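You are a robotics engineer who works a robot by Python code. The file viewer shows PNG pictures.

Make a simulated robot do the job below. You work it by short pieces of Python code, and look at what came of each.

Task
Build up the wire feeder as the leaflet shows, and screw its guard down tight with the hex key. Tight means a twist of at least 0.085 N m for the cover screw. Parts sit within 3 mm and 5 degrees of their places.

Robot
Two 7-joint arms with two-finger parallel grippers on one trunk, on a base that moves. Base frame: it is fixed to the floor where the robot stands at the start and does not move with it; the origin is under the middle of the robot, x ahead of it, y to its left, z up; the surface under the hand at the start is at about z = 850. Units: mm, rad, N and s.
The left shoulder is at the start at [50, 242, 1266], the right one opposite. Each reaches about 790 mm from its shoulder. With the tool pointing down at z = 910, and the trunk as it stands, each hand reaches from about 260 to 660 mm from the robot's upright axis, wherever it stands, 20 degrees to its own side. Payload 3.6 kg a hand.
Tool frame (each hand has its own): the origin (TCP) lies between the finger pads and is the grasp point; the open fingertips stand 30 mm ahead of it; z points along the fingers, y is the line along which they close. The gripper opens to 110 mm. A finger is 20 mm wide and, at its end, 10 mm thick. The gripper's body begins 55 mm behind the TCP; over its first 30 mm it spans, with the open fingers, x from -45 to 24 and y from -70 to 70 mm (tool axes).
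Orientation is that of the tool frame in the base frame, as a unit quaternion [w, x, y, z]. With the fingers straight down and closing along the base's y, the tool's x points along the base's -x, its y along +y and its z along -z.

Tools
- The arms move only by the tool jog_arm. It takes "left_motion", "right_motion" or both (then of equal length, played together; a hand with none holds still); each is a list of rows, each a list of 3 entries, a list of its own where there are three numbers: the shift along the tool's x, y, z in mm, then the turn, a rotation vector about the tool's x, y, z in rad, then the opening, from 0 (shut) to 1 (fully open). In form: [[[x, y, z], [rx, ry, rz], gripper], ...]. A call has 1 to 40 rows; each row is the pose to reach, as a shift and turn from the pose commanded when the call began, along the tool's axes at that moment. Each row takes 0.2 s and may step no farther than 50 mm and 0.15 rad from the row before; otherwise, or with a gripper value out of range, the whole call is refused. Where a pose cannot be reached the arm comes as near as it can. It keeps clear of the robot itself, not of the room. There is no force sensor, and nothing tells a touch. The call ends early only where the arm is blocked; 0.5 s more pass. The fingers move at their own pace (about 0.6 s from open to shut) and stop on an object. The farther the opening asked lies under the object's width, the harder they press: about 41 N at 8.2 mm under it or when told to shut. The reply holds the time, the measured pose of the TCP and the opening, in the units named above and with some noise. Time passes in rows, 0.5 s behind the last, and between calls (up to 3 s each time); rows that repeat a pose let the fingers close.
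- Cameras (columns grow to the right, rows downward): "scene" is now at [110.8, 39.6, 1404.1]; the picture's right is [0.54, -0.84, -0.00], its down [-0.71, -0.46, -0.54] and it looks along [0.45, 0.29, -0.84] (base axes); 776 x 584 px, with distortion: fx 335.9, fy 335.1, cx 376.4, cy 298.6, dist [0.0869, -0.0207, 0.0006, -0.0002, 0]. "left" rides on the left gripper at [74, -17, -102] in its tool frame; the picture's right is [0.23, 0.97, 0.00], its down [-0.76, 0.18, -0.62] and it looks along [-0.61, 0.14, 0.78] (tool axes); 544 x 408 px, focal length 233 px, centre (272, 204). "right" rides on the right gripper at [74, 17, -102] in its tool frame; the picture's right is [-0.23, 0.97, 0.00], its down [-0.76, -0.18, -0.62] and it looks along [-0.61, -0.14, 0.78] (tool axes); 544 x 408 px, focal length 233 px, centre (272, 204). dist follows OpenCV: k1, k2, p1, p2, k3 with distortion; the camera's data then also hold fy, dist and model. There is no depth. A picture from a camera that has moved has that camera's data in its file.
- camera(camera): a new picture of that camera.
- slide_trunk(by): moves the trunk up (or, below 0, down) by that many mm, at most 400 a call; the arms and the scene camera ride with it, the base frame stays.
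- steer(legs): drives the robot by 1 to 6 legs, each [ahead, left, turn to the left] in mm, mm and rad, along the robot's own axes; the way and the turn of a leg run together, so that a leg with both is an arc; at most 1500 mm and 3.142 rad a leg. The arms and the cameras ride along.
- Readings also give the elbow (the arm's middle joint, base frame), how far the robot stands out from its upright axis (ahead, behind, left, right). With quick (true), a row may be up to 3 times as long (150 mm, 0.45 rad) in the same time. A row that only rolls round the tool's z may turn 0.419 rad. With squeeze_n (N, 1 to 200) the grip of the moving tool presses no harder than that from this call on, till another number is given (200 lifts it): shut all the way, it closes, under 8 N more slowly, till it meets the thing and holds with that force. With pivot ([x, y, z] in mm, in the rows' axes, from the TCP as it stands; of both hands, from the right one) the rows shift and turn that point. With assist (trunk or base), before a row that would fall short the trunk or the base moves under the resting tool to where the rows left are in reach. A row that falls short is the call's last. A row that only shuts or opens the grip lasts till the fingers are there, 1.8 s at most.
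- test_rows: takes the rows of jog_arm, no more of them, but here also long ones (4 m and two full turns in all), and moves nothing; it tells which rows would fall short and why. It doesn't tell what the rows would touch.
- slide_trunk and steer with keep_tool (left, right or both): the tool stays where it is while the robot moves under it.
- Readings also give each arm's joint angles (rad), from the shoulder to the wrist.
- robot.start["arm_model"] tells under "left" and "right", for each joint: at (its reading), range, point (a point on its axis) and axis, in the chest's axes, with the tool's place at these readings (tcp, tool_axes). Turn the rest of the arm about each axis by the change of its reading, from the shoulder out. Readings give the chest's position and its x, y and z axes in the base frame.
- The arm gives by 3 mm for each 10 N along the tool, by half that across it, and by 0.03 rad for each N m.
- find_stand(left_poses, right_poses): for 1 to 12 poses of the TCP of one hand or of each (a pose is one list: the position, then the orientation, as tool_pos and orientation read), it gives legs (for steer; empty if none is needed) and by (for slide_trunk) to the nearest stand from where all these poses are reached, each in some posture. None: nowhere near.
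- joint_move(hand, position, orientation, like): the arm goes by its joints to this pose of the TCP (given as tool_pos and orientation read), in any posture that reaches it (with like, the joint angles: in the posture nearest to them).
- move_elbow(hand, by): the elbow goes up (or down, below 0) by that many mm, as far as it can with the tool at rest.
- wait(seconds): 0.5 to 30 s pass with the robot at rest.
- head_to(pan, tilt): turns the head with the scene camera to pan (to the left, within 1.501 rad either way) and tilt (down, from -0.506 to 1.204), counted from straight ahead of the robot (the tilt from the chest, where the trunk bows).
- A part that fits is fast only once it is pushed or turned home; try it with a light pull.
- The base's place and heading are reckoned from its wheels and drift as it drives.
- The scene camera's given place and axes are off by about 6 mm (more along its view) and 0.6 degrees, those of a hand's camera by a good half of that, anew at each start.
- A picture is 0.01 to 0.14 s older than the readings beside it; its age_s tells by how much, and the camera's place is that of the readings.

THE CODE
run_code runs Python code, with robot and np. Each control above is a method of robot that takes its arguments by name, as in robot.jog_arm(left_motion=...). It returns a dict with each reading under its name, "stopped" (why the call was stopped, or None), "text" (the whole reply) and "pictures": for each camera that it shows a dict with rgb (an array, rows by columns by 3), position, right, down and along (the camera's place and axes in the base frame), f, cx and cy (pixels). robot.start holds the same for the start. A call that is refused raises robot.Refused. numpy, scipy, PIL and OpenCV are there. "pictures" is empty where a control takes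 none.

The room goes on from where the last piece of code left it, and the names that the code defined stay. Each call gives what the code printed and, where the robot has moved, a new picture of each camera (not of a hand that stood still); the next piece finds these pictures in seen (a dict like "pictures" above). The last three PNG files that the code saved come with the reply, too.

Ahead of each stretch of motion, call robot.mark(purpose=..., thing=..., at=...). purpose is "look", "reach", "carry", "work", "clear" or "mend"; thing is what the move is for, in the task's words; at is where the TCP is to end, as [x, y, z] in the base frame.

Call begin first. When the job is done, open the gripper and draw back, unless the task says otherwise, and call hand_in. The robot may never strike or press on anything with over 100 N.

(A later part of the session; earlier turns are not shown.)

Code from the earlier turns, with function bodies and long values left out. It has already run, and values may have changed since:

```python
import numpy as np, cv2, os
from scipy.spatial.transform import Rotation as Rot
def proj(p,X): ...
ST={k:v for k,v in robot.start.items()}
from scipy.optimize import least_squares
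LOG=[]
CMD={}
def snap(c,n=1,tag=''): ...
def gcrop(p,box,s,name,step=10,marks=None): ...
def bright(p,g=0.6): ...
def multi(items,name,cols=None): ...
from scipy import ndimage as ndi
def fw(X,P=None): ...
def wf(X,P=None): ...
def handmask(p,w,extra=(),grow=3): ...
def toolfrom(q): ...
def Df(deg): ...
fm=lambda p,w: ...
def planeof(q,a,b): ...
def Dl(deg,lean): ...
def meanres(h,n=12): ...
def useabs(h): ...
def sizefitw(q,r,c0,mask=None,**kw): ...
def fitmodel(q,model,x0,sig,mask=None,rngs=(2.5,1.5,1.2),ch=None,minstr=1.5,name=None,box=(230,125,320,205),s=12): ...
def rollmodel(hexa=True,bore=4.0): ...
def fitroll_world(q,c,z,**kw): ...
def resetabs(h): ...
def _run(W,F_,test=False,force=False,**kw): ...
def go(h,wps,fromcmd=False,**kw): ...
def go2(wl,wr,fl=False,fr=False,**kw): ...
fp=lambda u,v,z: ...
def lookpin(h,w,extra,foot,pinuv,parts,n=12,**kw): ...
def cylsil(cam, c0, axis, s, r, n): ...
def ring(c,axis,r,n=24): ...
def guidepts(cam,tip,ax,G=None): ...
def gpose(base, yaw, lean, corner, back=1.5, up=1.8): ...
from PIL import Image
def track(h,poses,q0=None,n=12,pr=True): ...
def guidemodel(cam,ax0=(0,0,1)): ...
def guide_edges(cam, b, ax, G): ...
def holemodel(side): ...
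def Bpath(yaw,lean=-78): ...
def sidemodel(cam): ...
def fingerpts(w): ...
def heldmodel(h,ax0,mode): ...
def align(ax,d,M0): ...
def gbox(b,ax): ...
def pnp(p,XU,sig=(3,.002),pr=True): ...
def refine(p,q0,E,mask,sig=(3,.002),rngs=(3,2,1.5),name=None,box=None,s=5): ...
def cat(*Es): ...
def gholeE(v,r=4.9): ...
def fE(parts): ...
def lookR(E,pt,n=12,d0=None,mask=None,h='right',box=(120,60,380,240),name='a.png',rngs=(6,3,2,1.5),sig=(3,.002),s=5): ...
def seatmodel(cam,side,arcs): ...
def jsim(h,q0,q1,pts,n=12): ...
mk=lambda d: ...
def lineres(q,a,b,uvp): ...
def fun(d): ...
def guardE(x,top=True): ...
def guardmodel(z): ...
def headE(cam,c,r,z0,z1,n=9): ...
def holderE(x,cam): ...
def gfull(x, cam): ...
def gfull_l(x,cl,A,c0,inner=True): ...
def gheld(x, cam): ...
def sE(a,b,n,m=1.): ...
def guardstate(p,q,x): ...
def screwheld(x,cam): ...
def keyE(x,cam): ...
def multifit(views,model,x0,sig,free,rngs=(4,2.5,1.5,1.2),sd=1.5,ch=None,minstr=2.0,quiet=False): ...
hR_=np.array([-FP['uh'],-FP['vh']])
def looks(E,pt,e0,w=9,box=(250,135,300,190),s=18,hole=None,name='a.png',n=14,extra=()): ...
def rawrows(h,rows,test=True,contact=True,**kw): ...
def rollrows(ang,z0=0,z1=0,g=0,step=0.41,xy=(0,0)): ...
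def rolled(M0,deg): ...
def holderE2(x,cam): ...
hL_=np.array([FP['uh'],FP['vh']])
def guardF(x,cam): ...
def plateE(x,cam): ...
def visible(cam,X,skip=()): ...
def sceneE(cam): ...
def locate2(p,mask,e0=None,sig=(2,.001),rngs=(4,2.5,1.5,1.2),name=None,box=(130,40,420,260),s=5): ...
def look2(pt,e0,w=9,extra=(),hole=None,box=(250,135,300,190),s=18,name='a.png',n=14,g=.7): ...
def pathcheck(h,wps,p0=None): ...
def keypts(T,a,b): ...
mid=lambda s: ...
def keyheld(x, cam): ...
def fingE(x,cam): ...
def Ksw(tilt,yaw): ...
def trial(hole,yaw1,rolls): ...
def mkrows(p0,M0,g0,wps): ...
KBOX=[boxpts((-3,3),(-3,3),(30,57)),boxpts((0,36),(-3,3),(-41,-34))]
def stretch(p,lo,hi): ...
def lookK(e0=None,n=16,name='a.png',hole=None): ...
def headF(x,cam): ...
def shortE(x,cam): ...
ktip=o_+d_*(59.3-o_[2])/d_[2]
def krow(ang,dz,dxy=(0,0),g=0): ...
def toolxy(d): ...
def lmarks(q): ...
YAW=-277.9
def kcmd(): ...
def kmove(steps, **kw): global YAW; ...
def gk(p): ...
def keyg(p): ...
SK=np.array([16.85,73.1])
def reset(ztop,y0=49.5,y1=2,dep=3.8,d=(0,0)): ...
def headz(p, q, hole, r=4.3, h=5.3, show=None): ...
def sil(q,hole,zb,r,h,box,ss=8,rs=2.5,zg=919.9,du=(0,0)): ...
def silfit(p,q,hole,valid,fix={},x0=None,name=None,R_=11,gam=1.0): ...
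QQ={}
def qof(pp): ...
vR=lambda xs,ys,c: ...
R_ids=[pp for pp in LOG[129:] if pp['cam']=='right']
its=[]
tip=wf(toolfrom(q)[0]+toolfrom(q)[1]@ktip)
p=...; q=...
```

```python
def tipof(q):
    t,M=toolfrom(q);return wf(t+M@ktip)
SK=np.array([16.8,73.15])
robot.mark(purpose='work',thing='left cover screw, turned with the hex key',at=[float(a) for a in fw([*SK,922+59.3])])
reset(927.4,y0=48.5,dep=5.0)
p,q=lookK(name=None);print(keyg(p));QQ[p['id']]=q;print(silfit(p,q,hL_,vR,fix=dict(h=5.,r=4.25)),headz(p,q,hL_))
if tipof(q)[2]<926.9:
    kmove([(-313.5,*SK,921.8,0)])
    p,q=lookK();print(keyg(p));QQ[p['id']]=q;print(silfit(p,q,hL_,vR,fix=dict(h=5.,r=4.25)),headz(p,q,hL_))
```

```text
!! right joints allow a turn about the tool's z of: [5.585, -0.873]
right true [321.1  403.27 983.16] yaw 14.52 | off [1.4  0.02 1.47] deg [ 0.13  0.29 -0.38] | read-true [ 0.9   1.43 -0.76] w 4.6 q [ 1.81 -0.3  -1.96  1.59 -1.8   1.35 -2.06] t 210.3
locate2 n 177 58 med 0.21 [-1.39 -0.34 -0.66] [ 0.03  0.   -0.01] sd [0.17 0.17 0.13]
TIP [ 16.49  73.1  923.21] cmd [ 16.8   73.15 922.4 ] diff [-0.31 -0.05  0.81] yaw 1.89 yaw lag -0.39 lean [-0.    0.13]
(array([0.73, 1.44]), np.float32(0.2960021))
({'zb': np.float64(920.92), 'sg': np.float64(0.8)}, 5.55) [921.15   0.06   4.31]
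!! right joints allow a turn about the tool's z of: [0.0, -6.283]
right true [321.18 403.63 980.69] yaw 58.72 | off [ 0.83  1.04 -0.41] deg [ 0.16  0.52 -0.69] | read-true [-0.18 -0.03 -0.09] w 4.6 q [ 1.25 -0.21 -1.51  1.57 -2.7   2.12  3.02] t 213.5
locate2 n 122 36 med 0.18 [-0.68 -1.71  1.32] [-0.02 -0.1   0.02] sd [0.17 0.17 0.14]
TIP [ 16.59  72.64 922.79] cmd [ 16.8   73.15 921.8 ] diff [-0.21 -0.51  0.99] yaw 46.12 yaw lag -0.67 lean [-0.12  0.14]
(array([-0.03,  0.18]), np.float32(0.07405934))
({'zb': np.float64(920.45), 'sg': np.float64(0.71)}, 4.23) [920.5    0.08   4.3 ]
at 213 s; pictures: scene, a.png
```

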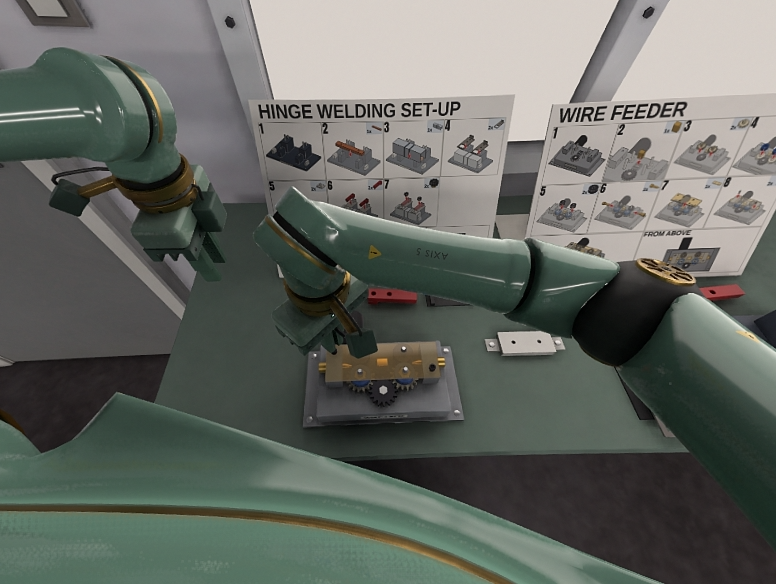

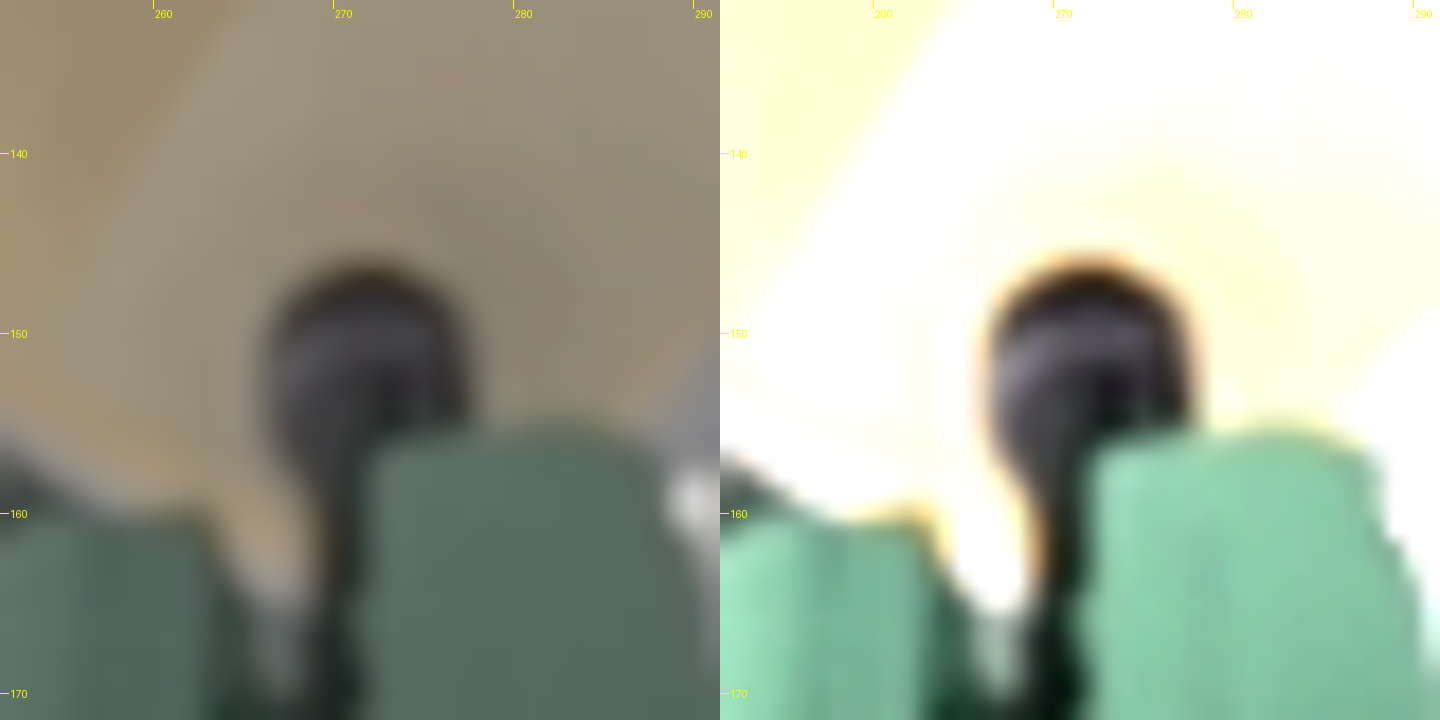

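```python
import io,contextlib
def check(hole,n=8):
    p=snap('right',n);q=qof(p);t,M=toolfrom(q);tip=tipof(q);d,r=keyg(p)
    lag=np.degrees(Rot.from_matrix(M.T@CMD['right'][1]).as_rotvec()[2])
    try: zb=headz(p,q,hole)[0]
    except Exception: zb=np.nan
    print('YAW %.0f tip'%YAW,tip,'pre %.2f'%(tip[2]-kcmd()[2]),'lag %.2f'%lag,'twist px',d.round(2),'r %.2f'%r,'w',ST['right_width'],'zb %.2f'%zb)
    return p,q,d,r,tip
def quiet(f,*a,**k):
    b=io.StringIO()
    with contextlib.redirect_stdout(b): o=f(*a,**k)
    for ln in b.getvalue().split('\n'):
        if ('!!' in ln and 'joints allow' not in ln) or 'STOP' in ln: print(ln)
    return o
robot.mark(purpose='work',thing='left cover screw, tightened with the hex key',at=[float(a) for a in fw([*SK,921.3+59.3])])
quiet(reset,926.6,y0=48.5,y1=-30,dep=5.3)
p,q,d,r,tip=check(hL_)
while d[0]>-2 and r<.6 and YAW>-290 and ST['right_width']<4.85:
    step=60 if YAW>-60 else 28
    quiet(kmove,[(YAW-step,*SK,921.0,3 if step>30 else 2)]);p,q,d,r,tip=check(hL_)
gcrop(bright(p,.5),(210,135,320,255),9,'a.png')
```

```text
YAW -30 tip [ 16.72  73.88 925.05] pre 3.75 lag -0.09 twist px [1.75 2.95] r 0.47 w 4.6 zb 920.08
YAW -90 tip [ 17.19  74.1  923.89] pre 2.89 lag 0.09 twist px [2.77 3.78] r 0.50 w 4.6 zb 918.22
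YAW -118 tip [ 17.58  73.95 921.47] pre 0.47 lag -0.06 twist px [3.2  2.56] r 0.42 w 4.6 zb 918.50
YAW -146 tip [ 17.79  73.36 922.32] pre 1.32 lag -0.05 twist px [2.15 2.08] r 0.33 w 4.6 zb 919.88
YAW -174 tip [ 17.77  73.04 921.91] pre 0.91 lag -0.03 twist px [0.52 0.87] r 0.26 w 4.7 zb 919.82
YAW -202 tip [ 17.68  72.8  921.45] pre 0.45 lag -0.05 twist px [-0.32 -0.13] r 0.24 w 4.7 zb 919.70
YAW -230 tip [ 17.66  72.3  921.95] pre 0.95 lag 0.32 twist px [-1.55 -0.54] r 0.31 w 4.7 zb 919.75
YAW -258 tip [ 16.87  72.32 921.38] pre 0.38 lag 0.25 twist px [-2.9   0.62] r 0.30 w 4.7 zb 919.89
at 225 s; pictures: scene, right, a.png
```

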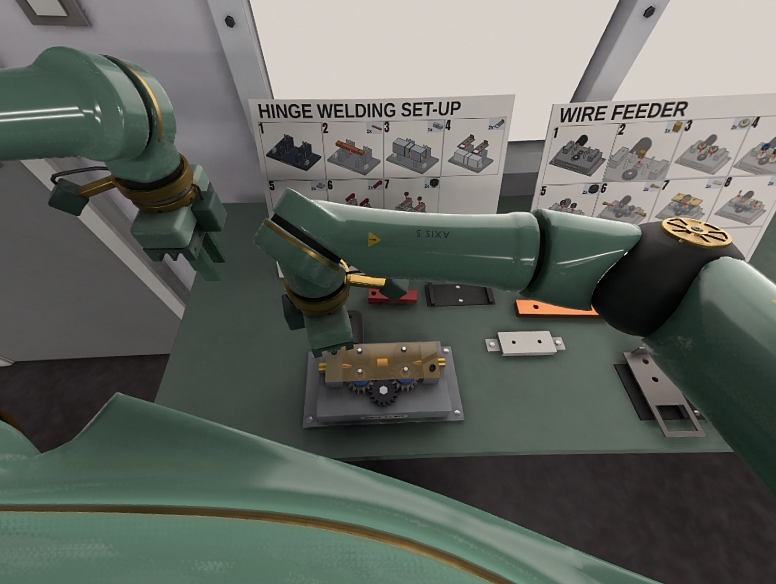

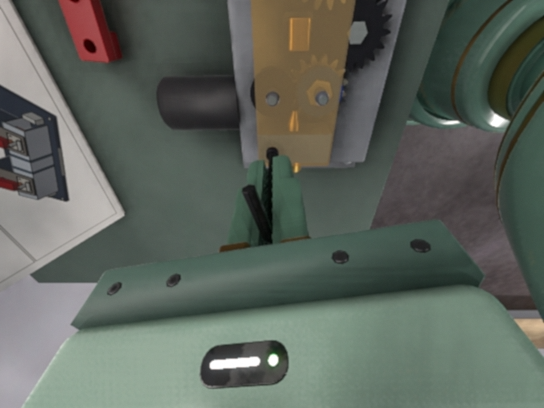

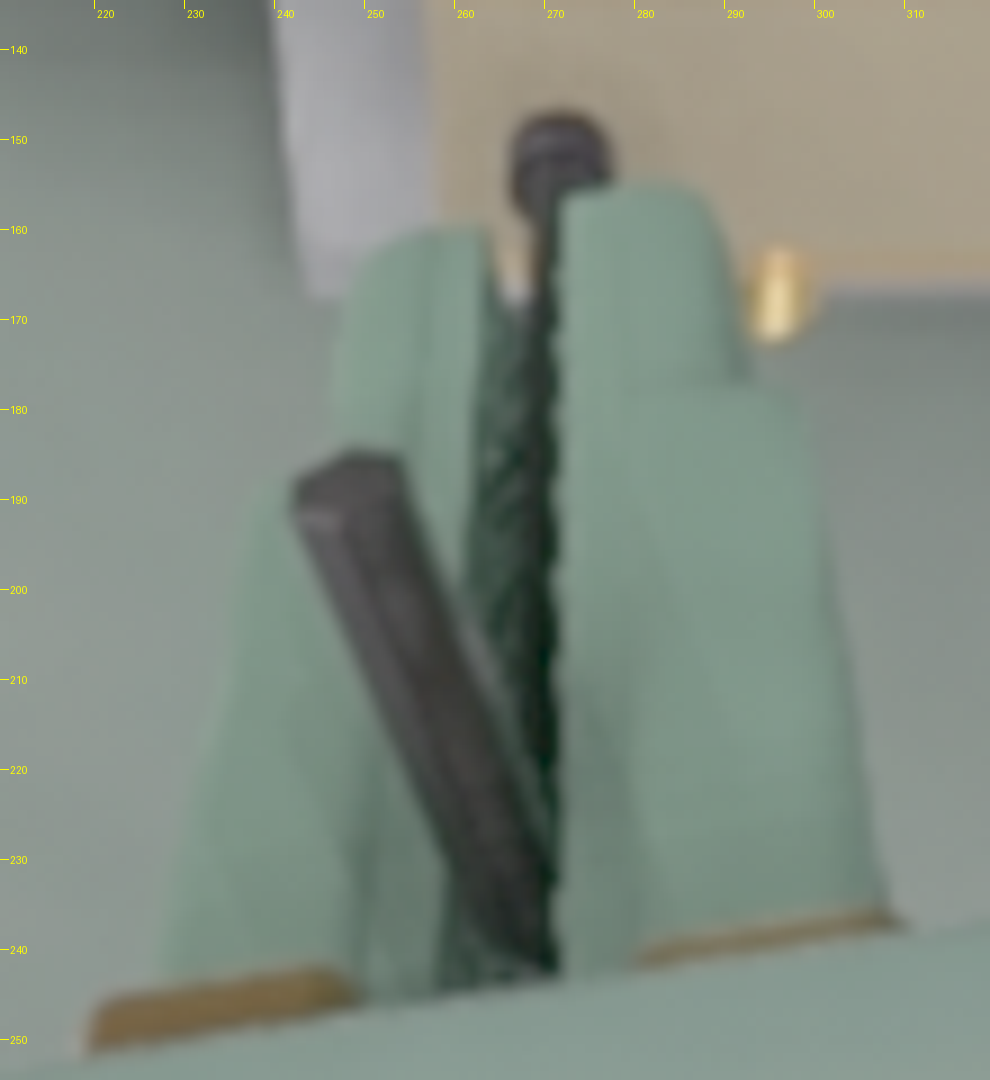

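```python
for i in range(2):
    quiet(kmove,[(YAW-27,*SK,920.4,2)]);p,q,d,r,tip=check(hL_,12)
    if d[0]<-9 or ST['right_width']>5.1 or r>.6: break
gcrop(bright(p,.5),(210,135,320,255),9,'a.png')
```

```text
YAW -285 tip [ 16.37  72.32 921.98] pre 1.58 lag 0.44 twist px [-4.31  1.21] r 0.32 w 4.8 zb 920.24
YAW -312 tip [ 16.05  72.72 922.01] pre 1.61 lag 0.94 twist px [-6.49  1.51] r 0.48 w 5.0 zb 920.21
at 226 s; pictures: scene, right, a.png
```

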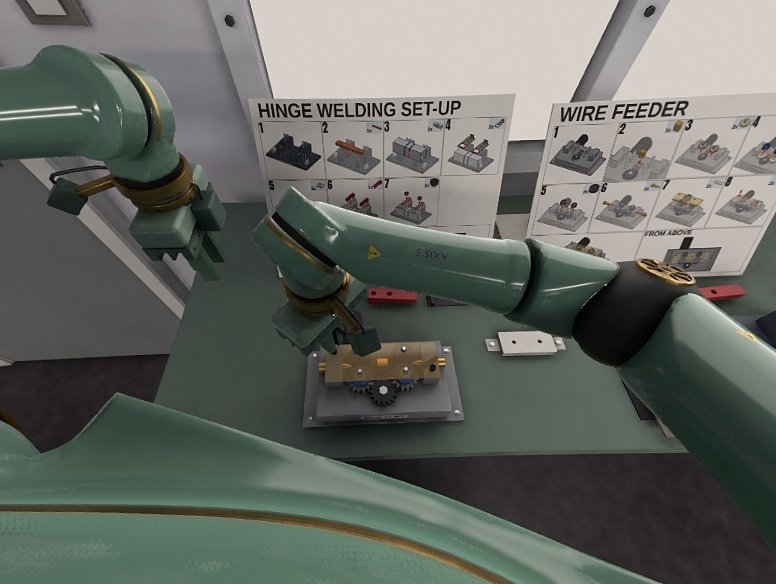

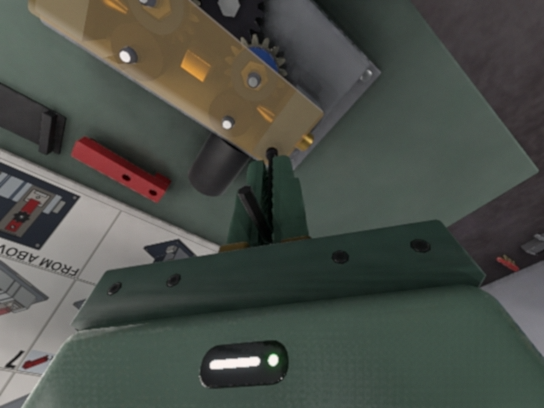

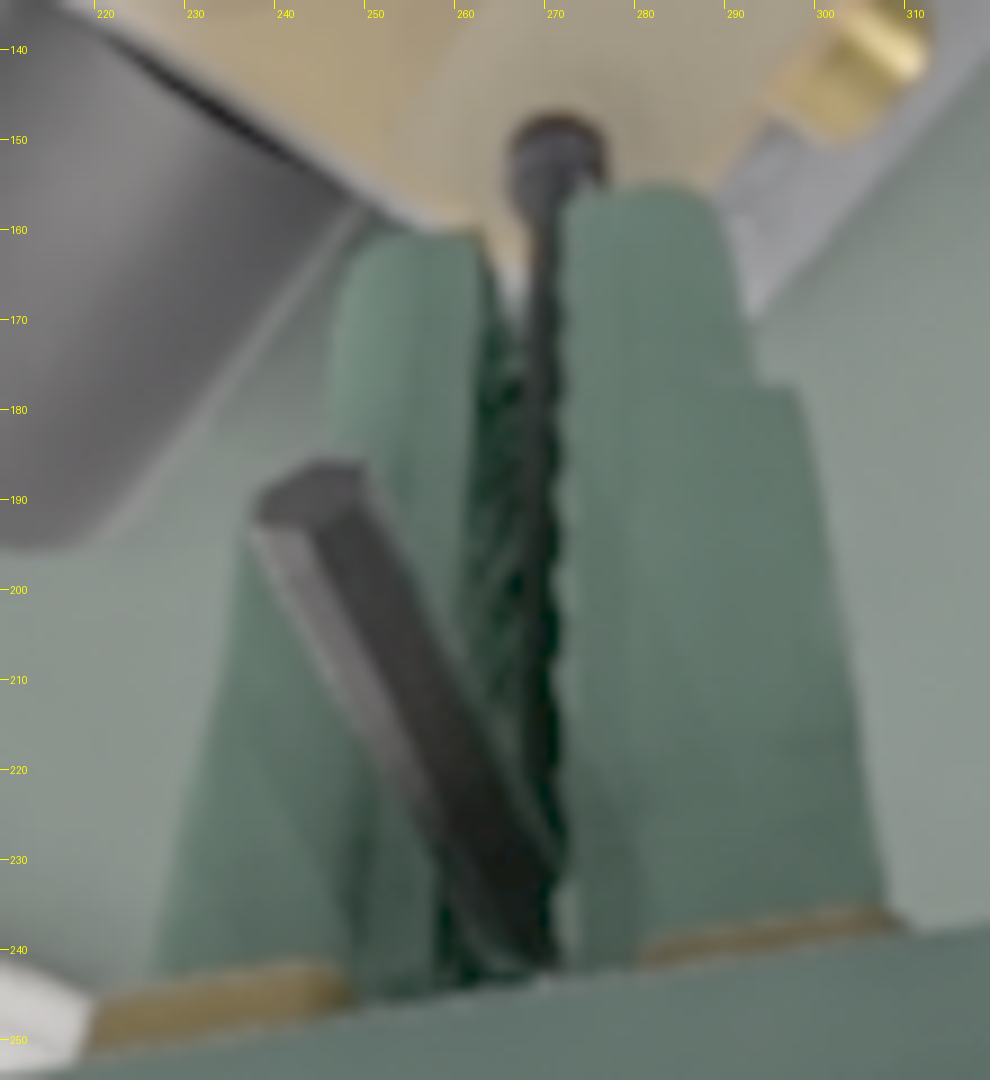

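```python
pTL=p
robot.mark(purpose='clear',thing='hex key out of the left cover screw',at=[float(a) for a in fw([*SK,938+59.3])])
quiet(kmove,[(YAW+5,*SK,921.8,2),(YAW+5.5,*SK,928,2),(YAW+5.5,*SK,938,2)])
p,q,d,r,tip=check(hL_,20)
gcrop(bright(p,.5),(220,125,320,255),9,'a.png')
multi([(bright(p,.6),(252,125,292,165),18),(stretch(p,5,75),(252,125,292,165),18)],'b.png')
```

```text
YAW -306 tip [ 15.37  71.99 937.43] pre -0.57 lag -0.01 twist px [-1.43  0.25] r 0.13 w 4.9 zb 920.03
at 229 s; pictures: scene, right, a.png, b.png
```

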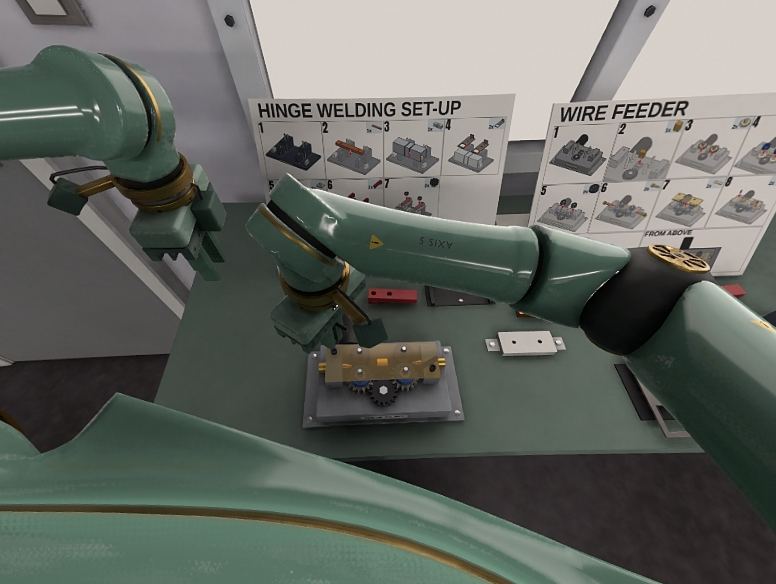

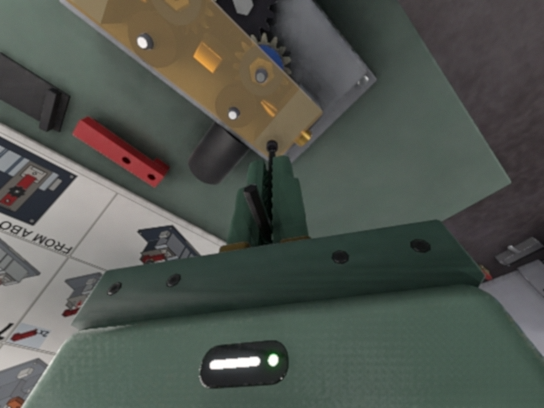

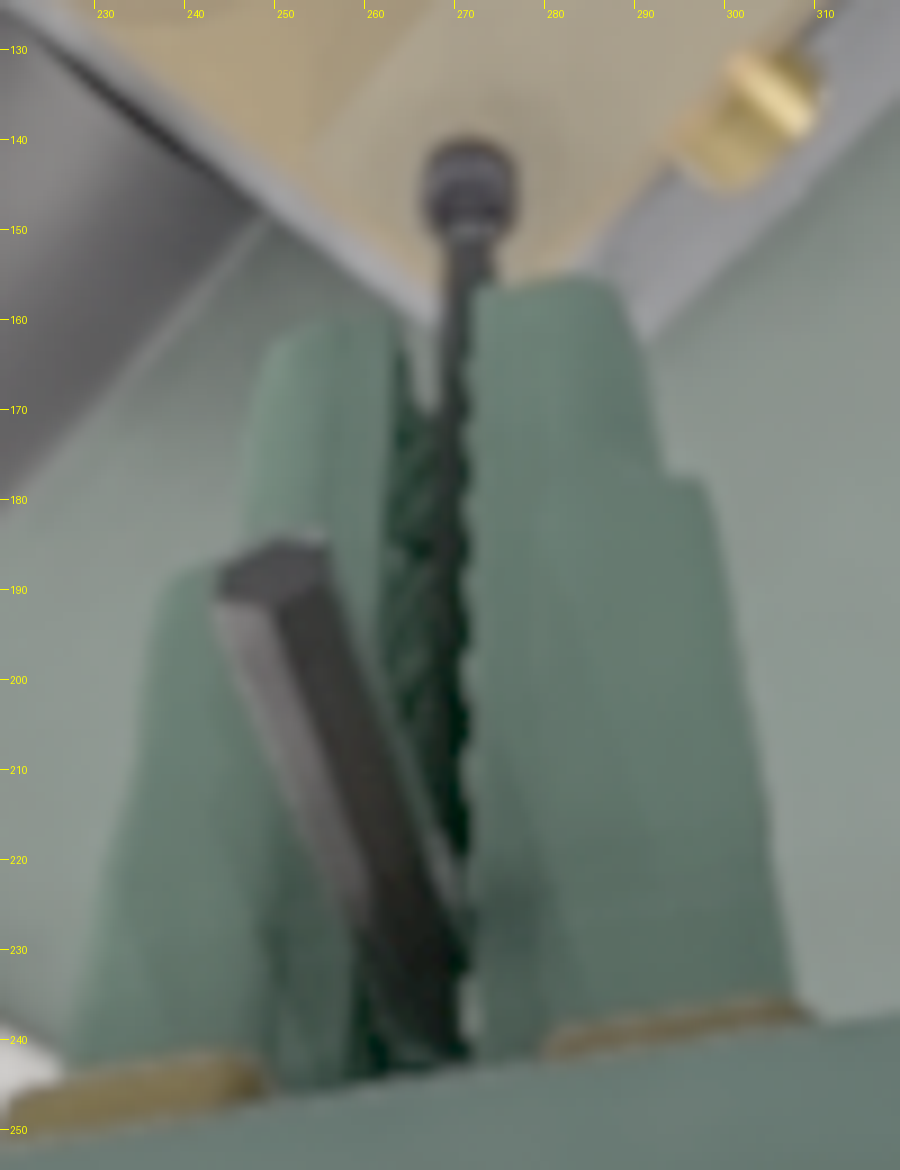

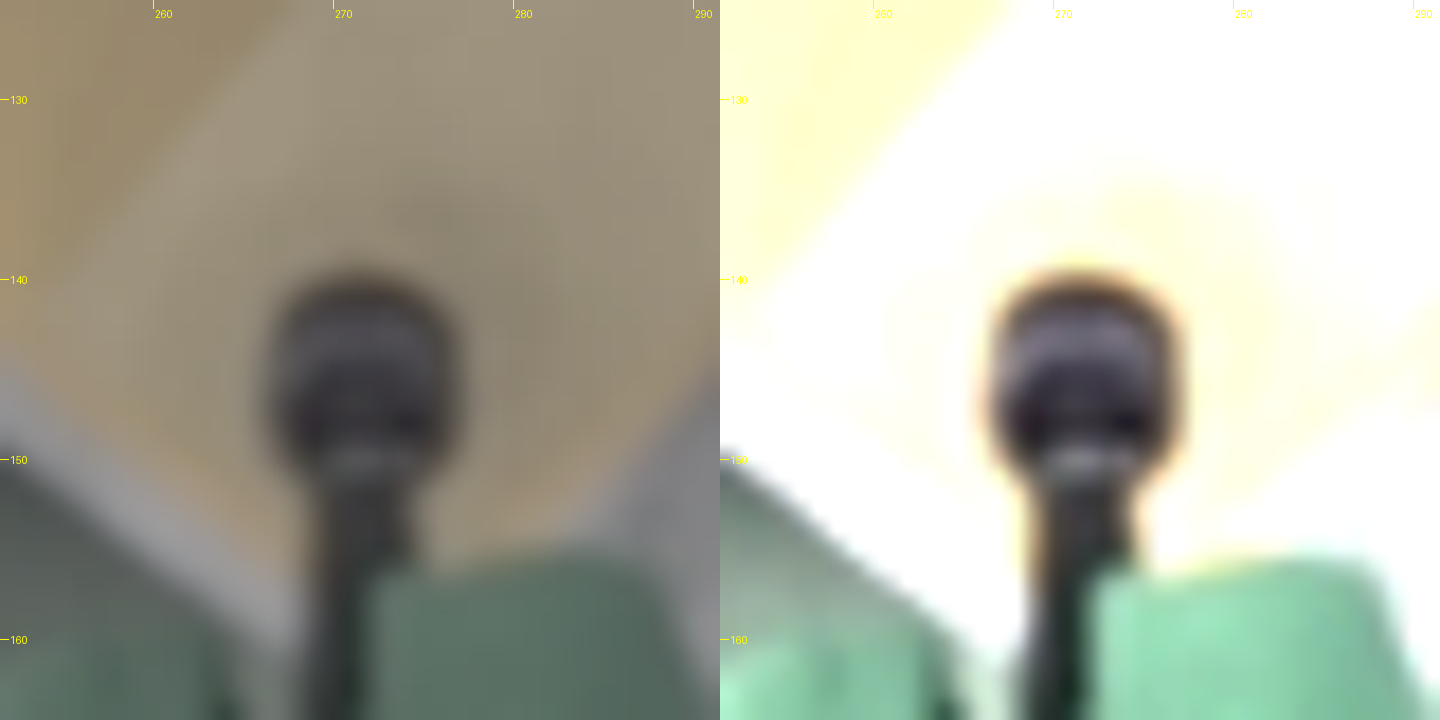

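```python
SKL=SK.copy();SK=np.array([hR_[0]-.1,hR_[1]+.1])
c0=kcmd();y0=YAW;N=17;st=[]
for i in range(1,N+1):
    s=i/N;e=s*s*(3-2*s);sy=np.interp(s,[0,.12,.88,1],[0,.085,.915,1])
    xy=c0[:2]+(SK-c0[:2])*e;z=c0[2]+(935.5-c0[2])*s+9*np.sin(np.pi*s)
    st.append((y0+(0-y0)*sy,xy[0],xy[1],z,1))
print(np.round(np.diff([y0]+[a[0] for a in st]),1))
robot.mark(purpose='carry',thing='hex key to the right cover screw',at=[float(a) for a in fw([*SK,935.5+59.3])])
kmove(st,quick=True)
p,q=lookK();QQ[p['id']]=q;print(keyg(p),headz(p,q,hR_))
```

```text
[12.8 12.8 19.4 19.7 19.7 19.7 19.7 19.7 19.7 19.7 19.7 19.7 19.7 19.7 19.4 12.8 12.8]
!! right joints allow a turn about the tool's z of: [5.585, -1.047]
right true [316.42 255.32 993.79] yaw 12.80 | off [-2.01  1.95 -1.01] deg [ 0.15  0.12 -0.11] | read-true [ 0.68 -0.12 -1.09] w 4.9 q [ 1.94  0.13 -2.08  2.06 -1.87  1.22 -1.96] t 232.6
locate2 n 123 53 med 0.18 [-0.29 -1.88 -0.49] [-0.07 -0.05  0.03] sd [0.2  0.2  0.15]
TIP [-19.38 -72.32 934.08] cmd [-17.17 -72.88 935.5 ] diff [-2.21  0.56 -1.42] yaw 0.21 yaw lag -0.08 lean [ 0.2 -0. ]
(array([-0.51,  1.33]), np.float32(0.18516962)) [922.89   0.01   4.3 ]
at 233 s; pictures: scene, right, a.png
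```

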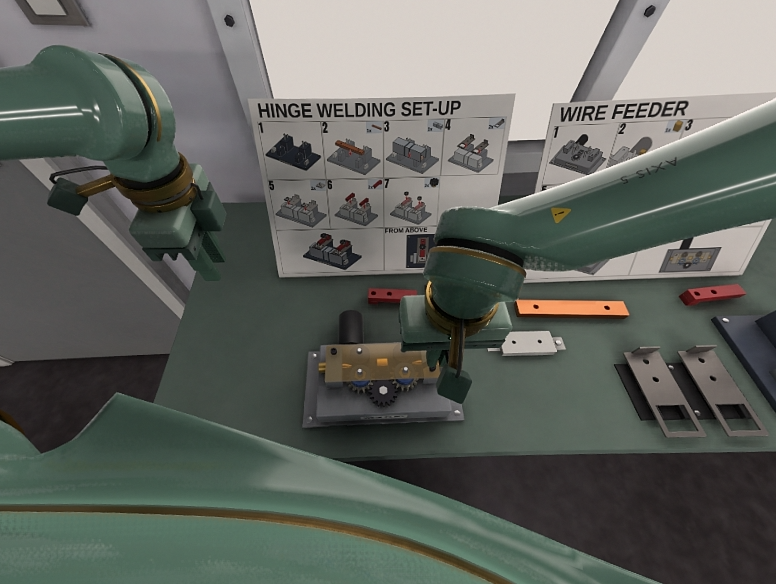

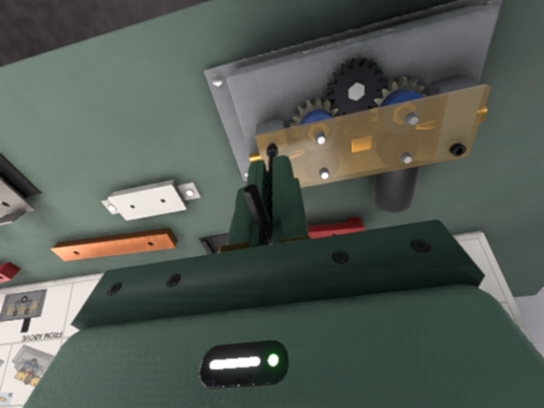

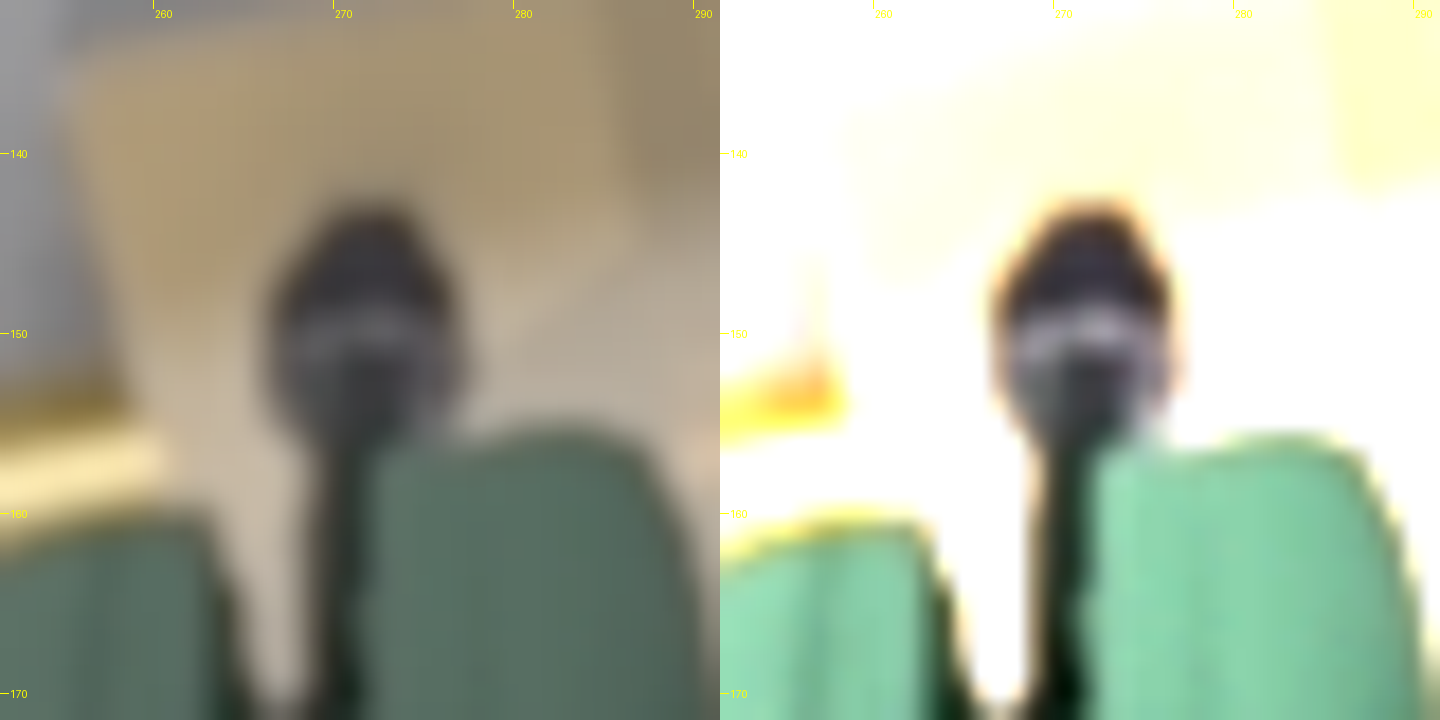

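```python
SK=np.array([-15.55,-73.25]);ZO=1.3
robot.mark(purpose='work',thing='right cover screw, turned with the hex key',at=[float(a) for a in fw([*hR_,926+59.3])])
quiet(kmove,[(0,*SK,932.0+ZO,2),(0,*SK,926.6+ZO,2),(-66,*SK,925.6+ZO,5)])
p,q,d,r,tip=check(hR_,12)
if tip[2]<929.7:
    quiet(kmove,[(-313.5,*SK,925.0+ZO,0)]);p,q,d,r,tip=check(hR_,12)
multi([(bright(p,.6),(252,132,292,172),18),(stretch(p,5,75),(252,132,292,172),18)],'a.png')
```

```text
YAW -66 tip [-16.81 -72.41 929.16] pre 2.26 lag 0.24 twist px [0.32 0.76] r 0.34 w 4.9 zb 923.04
YAW -314 tip [-17.35 -73.58 926.06] pre -0.24 lag -0.52 twist px [-0.06  2.6 ] r 0.49 w 4.9 zb 922.67
at 237 s; pictures: scene, right, a.png
```

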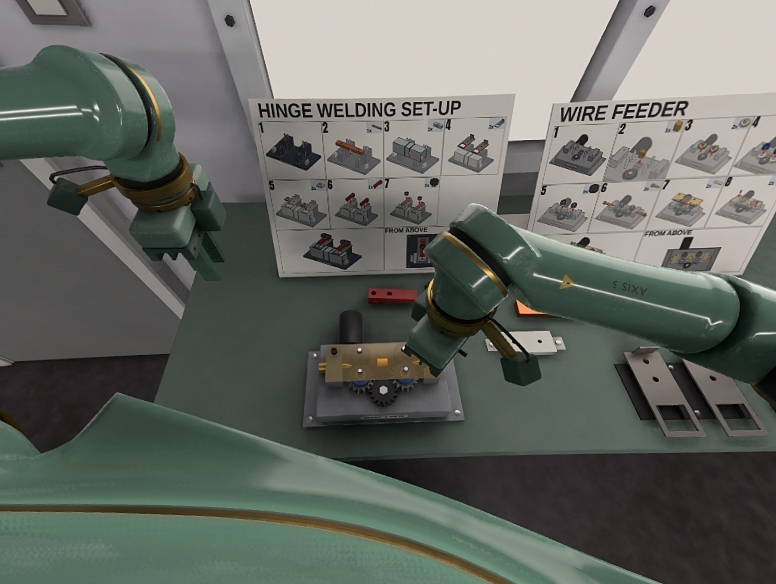

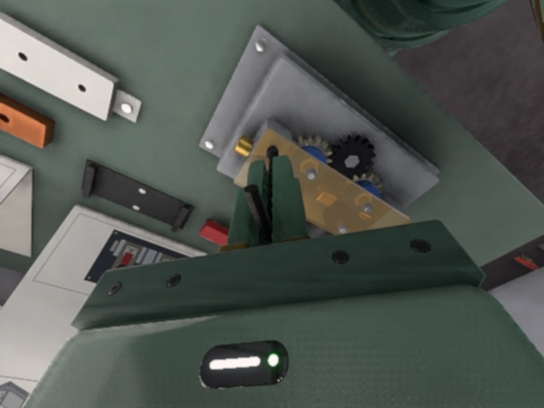

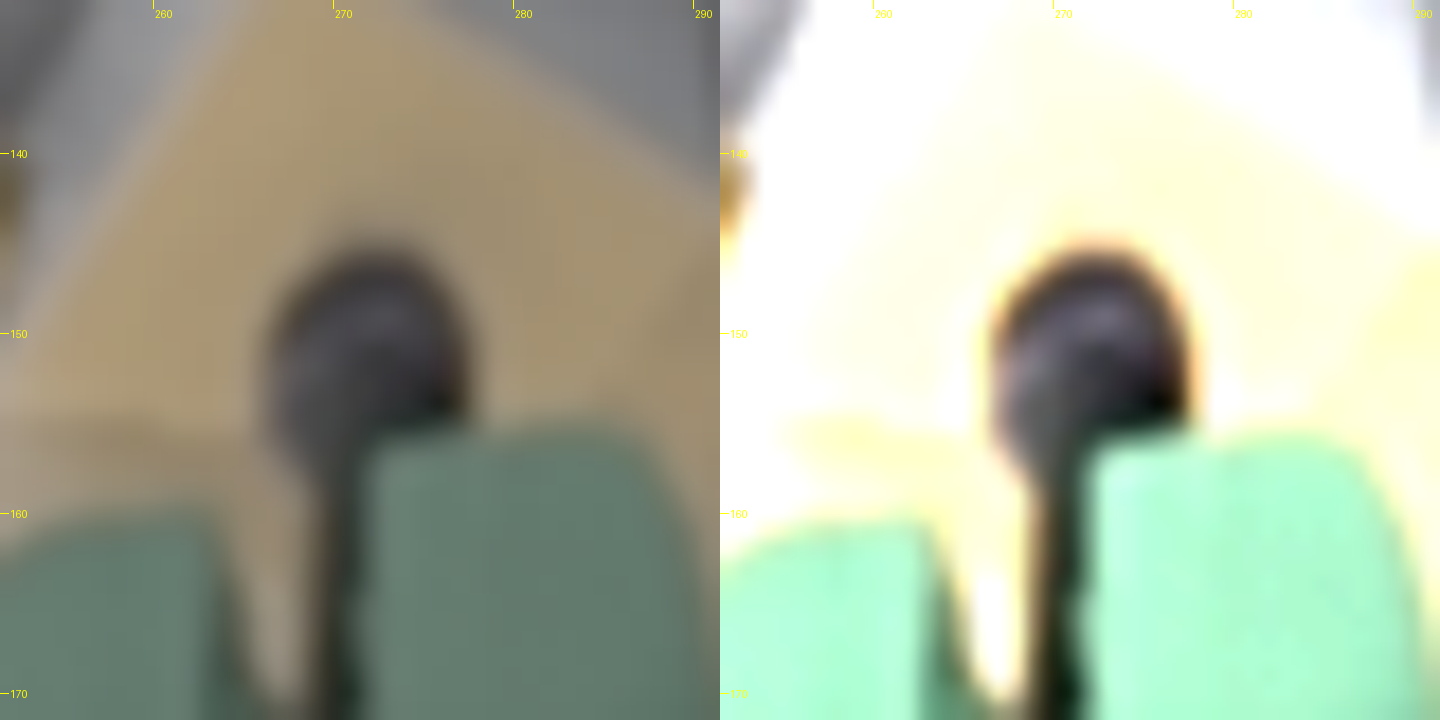

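```python
ZT=929.6
def stroke(hole):
    global ZT,p,q,d,r,tip
    robot.mark(purpose='work',thing='right cover screw, turned with the hex key',at=[float(a) for a in fw([*hole,ZT-4.5+59.3])])
    quiet(reset,ZT+ZO,y0=48.5,dep=5.0);p,q,d,r,tip=check(hole)
    if tip[2]>ZT-.45: print('on the rim');return False
    quiet(kmove,[(-313.5,*SK,ZT-5.6+ZO,0)]);p,q,d,r,tip=check(hole,12);ZT-=.8;return True
for i in range(2):
    if not stroke(hR_): break
print(ZT)
multi([(bright(p,.6),(252,132,292,172),18),(stretch(p,5,75),(252,132,292,172),18)],'a.png')
```

```text
YAW 2 tip [-16.95 -73.86 928.83] pre 2.93 lag 0.09 twist px [0.23 0.88] r 0.16 w 4.9 zb 922.48
YAW -314 tip [-17.3  -73.48 924.45] pre -0.85 lag -0.51 twist px [0.44 2.74] r 0.46 w 4.9 zb 922.30
YAW 2 tip [-17.44 -72.81 924.37] pre -0.73 lag 0.00 twist px [0.23 1.37] r 0.22 w 4.8 zb 922.35
YAW -314 tip [-17.33 -73.52 924.58] pre 0.08 lag -0.42 twist px [0.22 2.65] r 0.49 w 4.9 zb 921.43
928.0000000000001
at 255 s; pictures: scene, a.png
```

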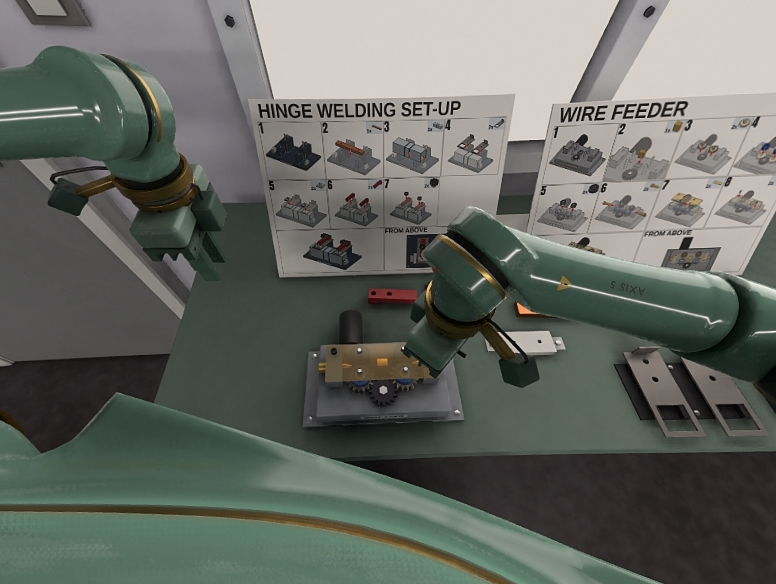

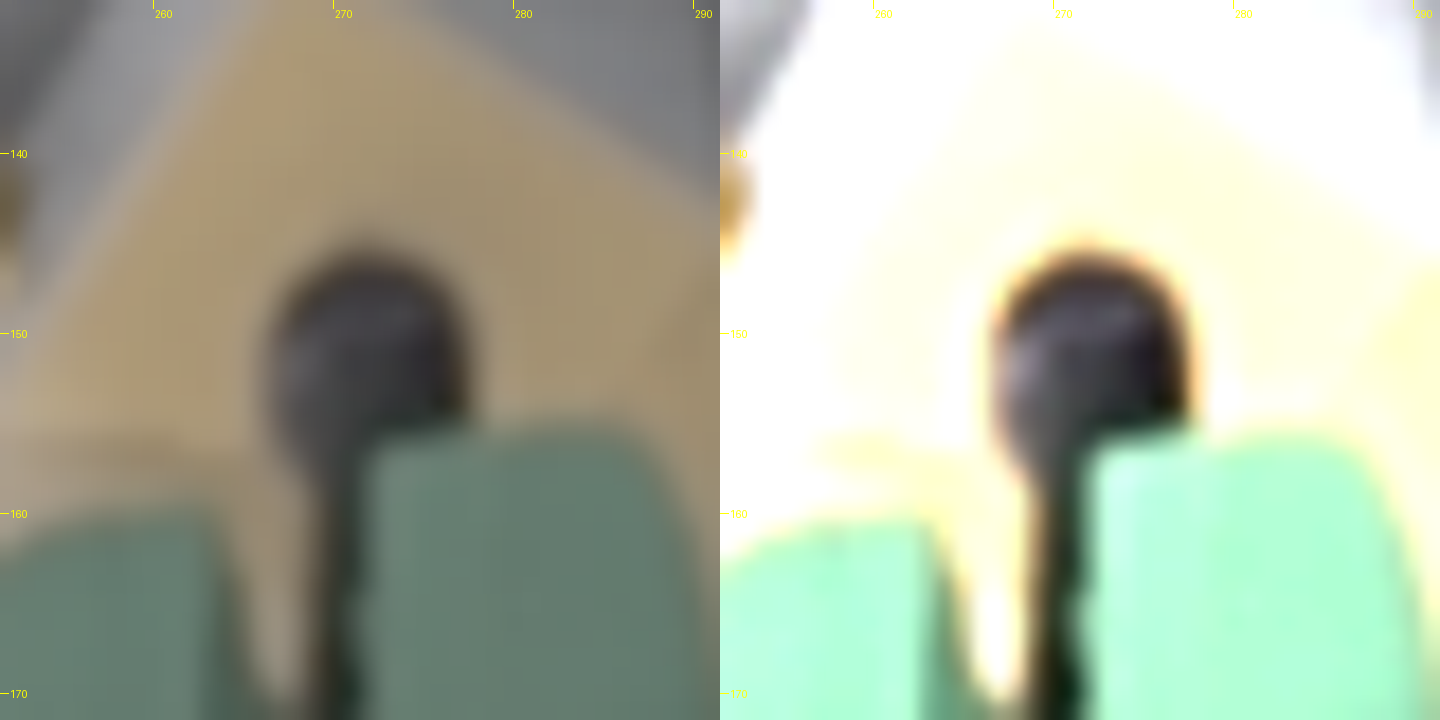

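```python
ZT=927.8
if stroke(hR_):
    quiet(reset,ZT+ZO,y0=48.5,dep=5.3);p,q,d,r,tip=check(hR_)
    if tip[2]<ZT-.45:
        quiet(kmove,[(-200,*SK,ZT-6+ZO,0)]);p,q,d,r,tip=check(hR_,12)
gcrop(bright(p,.5),(210,135,320,255),9,'a.png')
```

```text
YAW 2 tip [-16.83 -73.87 926.83] pre 2.73 lag -0.06 twist px [0.29 1.21] r 0.18 w 4.8 zb 921.31
YAW -314 tip [-17.38 -73.55 922.8 ] pre -0.70 lag -0.74 twist px [0.35 2.68] r 0.47 w 4.9 zb 920.31
YAW 2 tip [-16.99 -74.08 925.81] pre 2.81 lag -0.02 twist px [0.3  0.69] r 0.18 w 4.9 zb 920.30
YAW -200 tip [-16.04 -73.64 924.93] pre 2.63 lag 0.27 twist px [1.45 1.24] r 0.38 w 4.8 zb 919.15
at 272 s; pictures: scene, right, a.png
```

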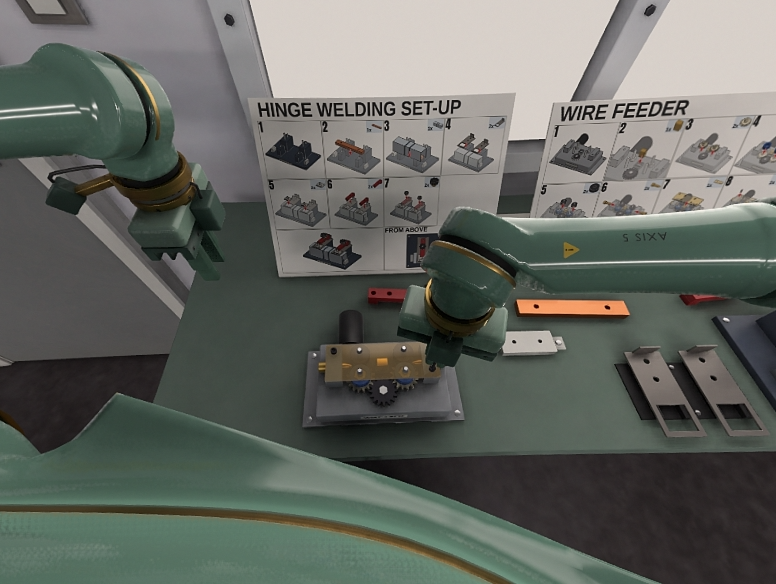

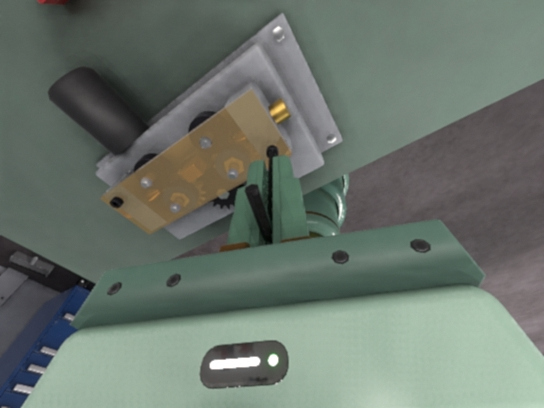

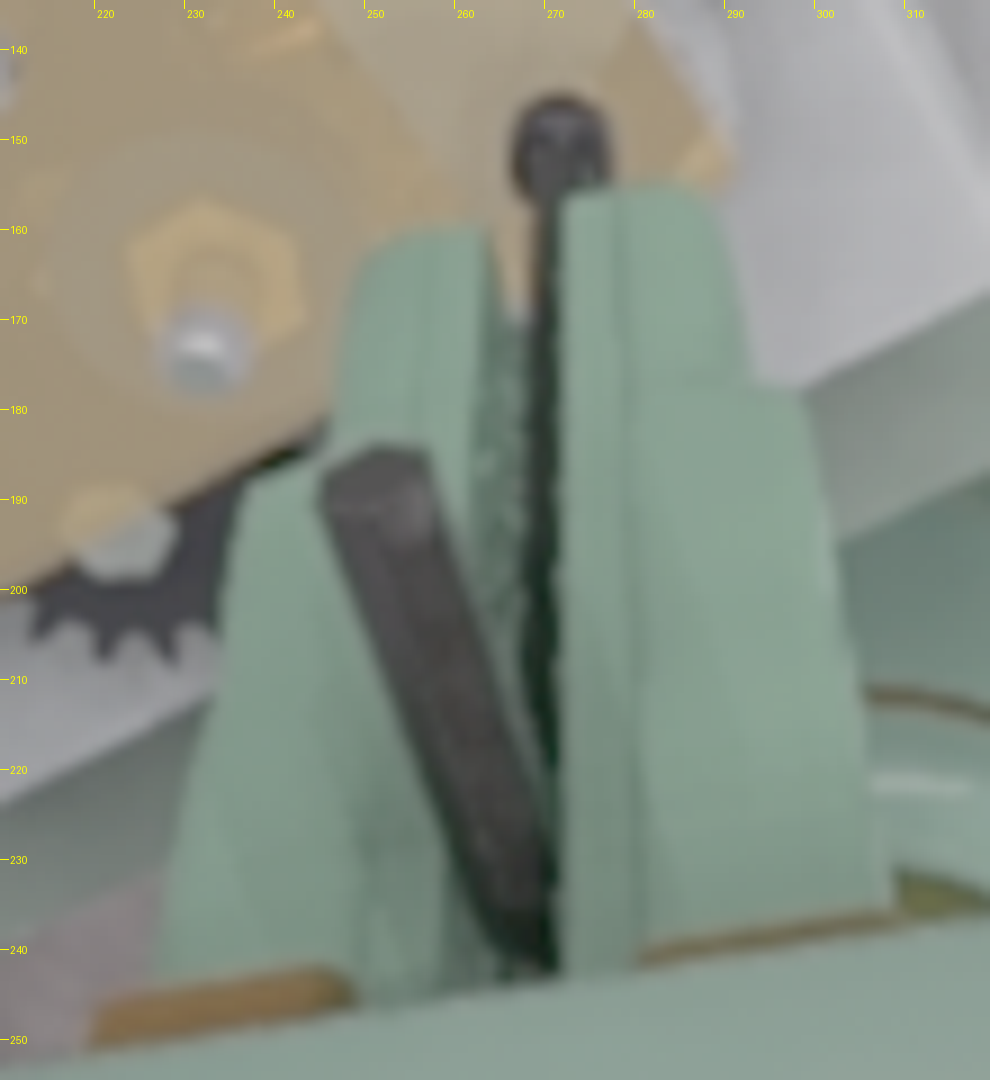

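```python
robot.mark(purpose='work',thing='right cover screw, tightened with the hex key',at=[float(a) for a in fw([*hR_,922+59.3])])
for y in(-257,-313.5):
    quiet(kmove,[(y,*SK,920.4+ZO,4)]);p,q,d,r,tip=check(hR_,12)
    if d[0]<-4 or ST['right_width']>5.05: break
gcrop(bright(p,.5),(210,135,320,255),9,'a.png')
```

```text
YAW -257 tip [-16.87 -74.05 922.21] pre 0.51 lag -0.15 twist px [1.03 2.02] r 0.56 w 4.8 zb 918.97
YAW -314 tip [-17.48 -73.54 921.88] pre 0.18 lag 0.03 twist px [-0.63  2.77] r 0.57 w 4.9 zb 919.88
at 274 s; pictures: scene, right, a.png
```

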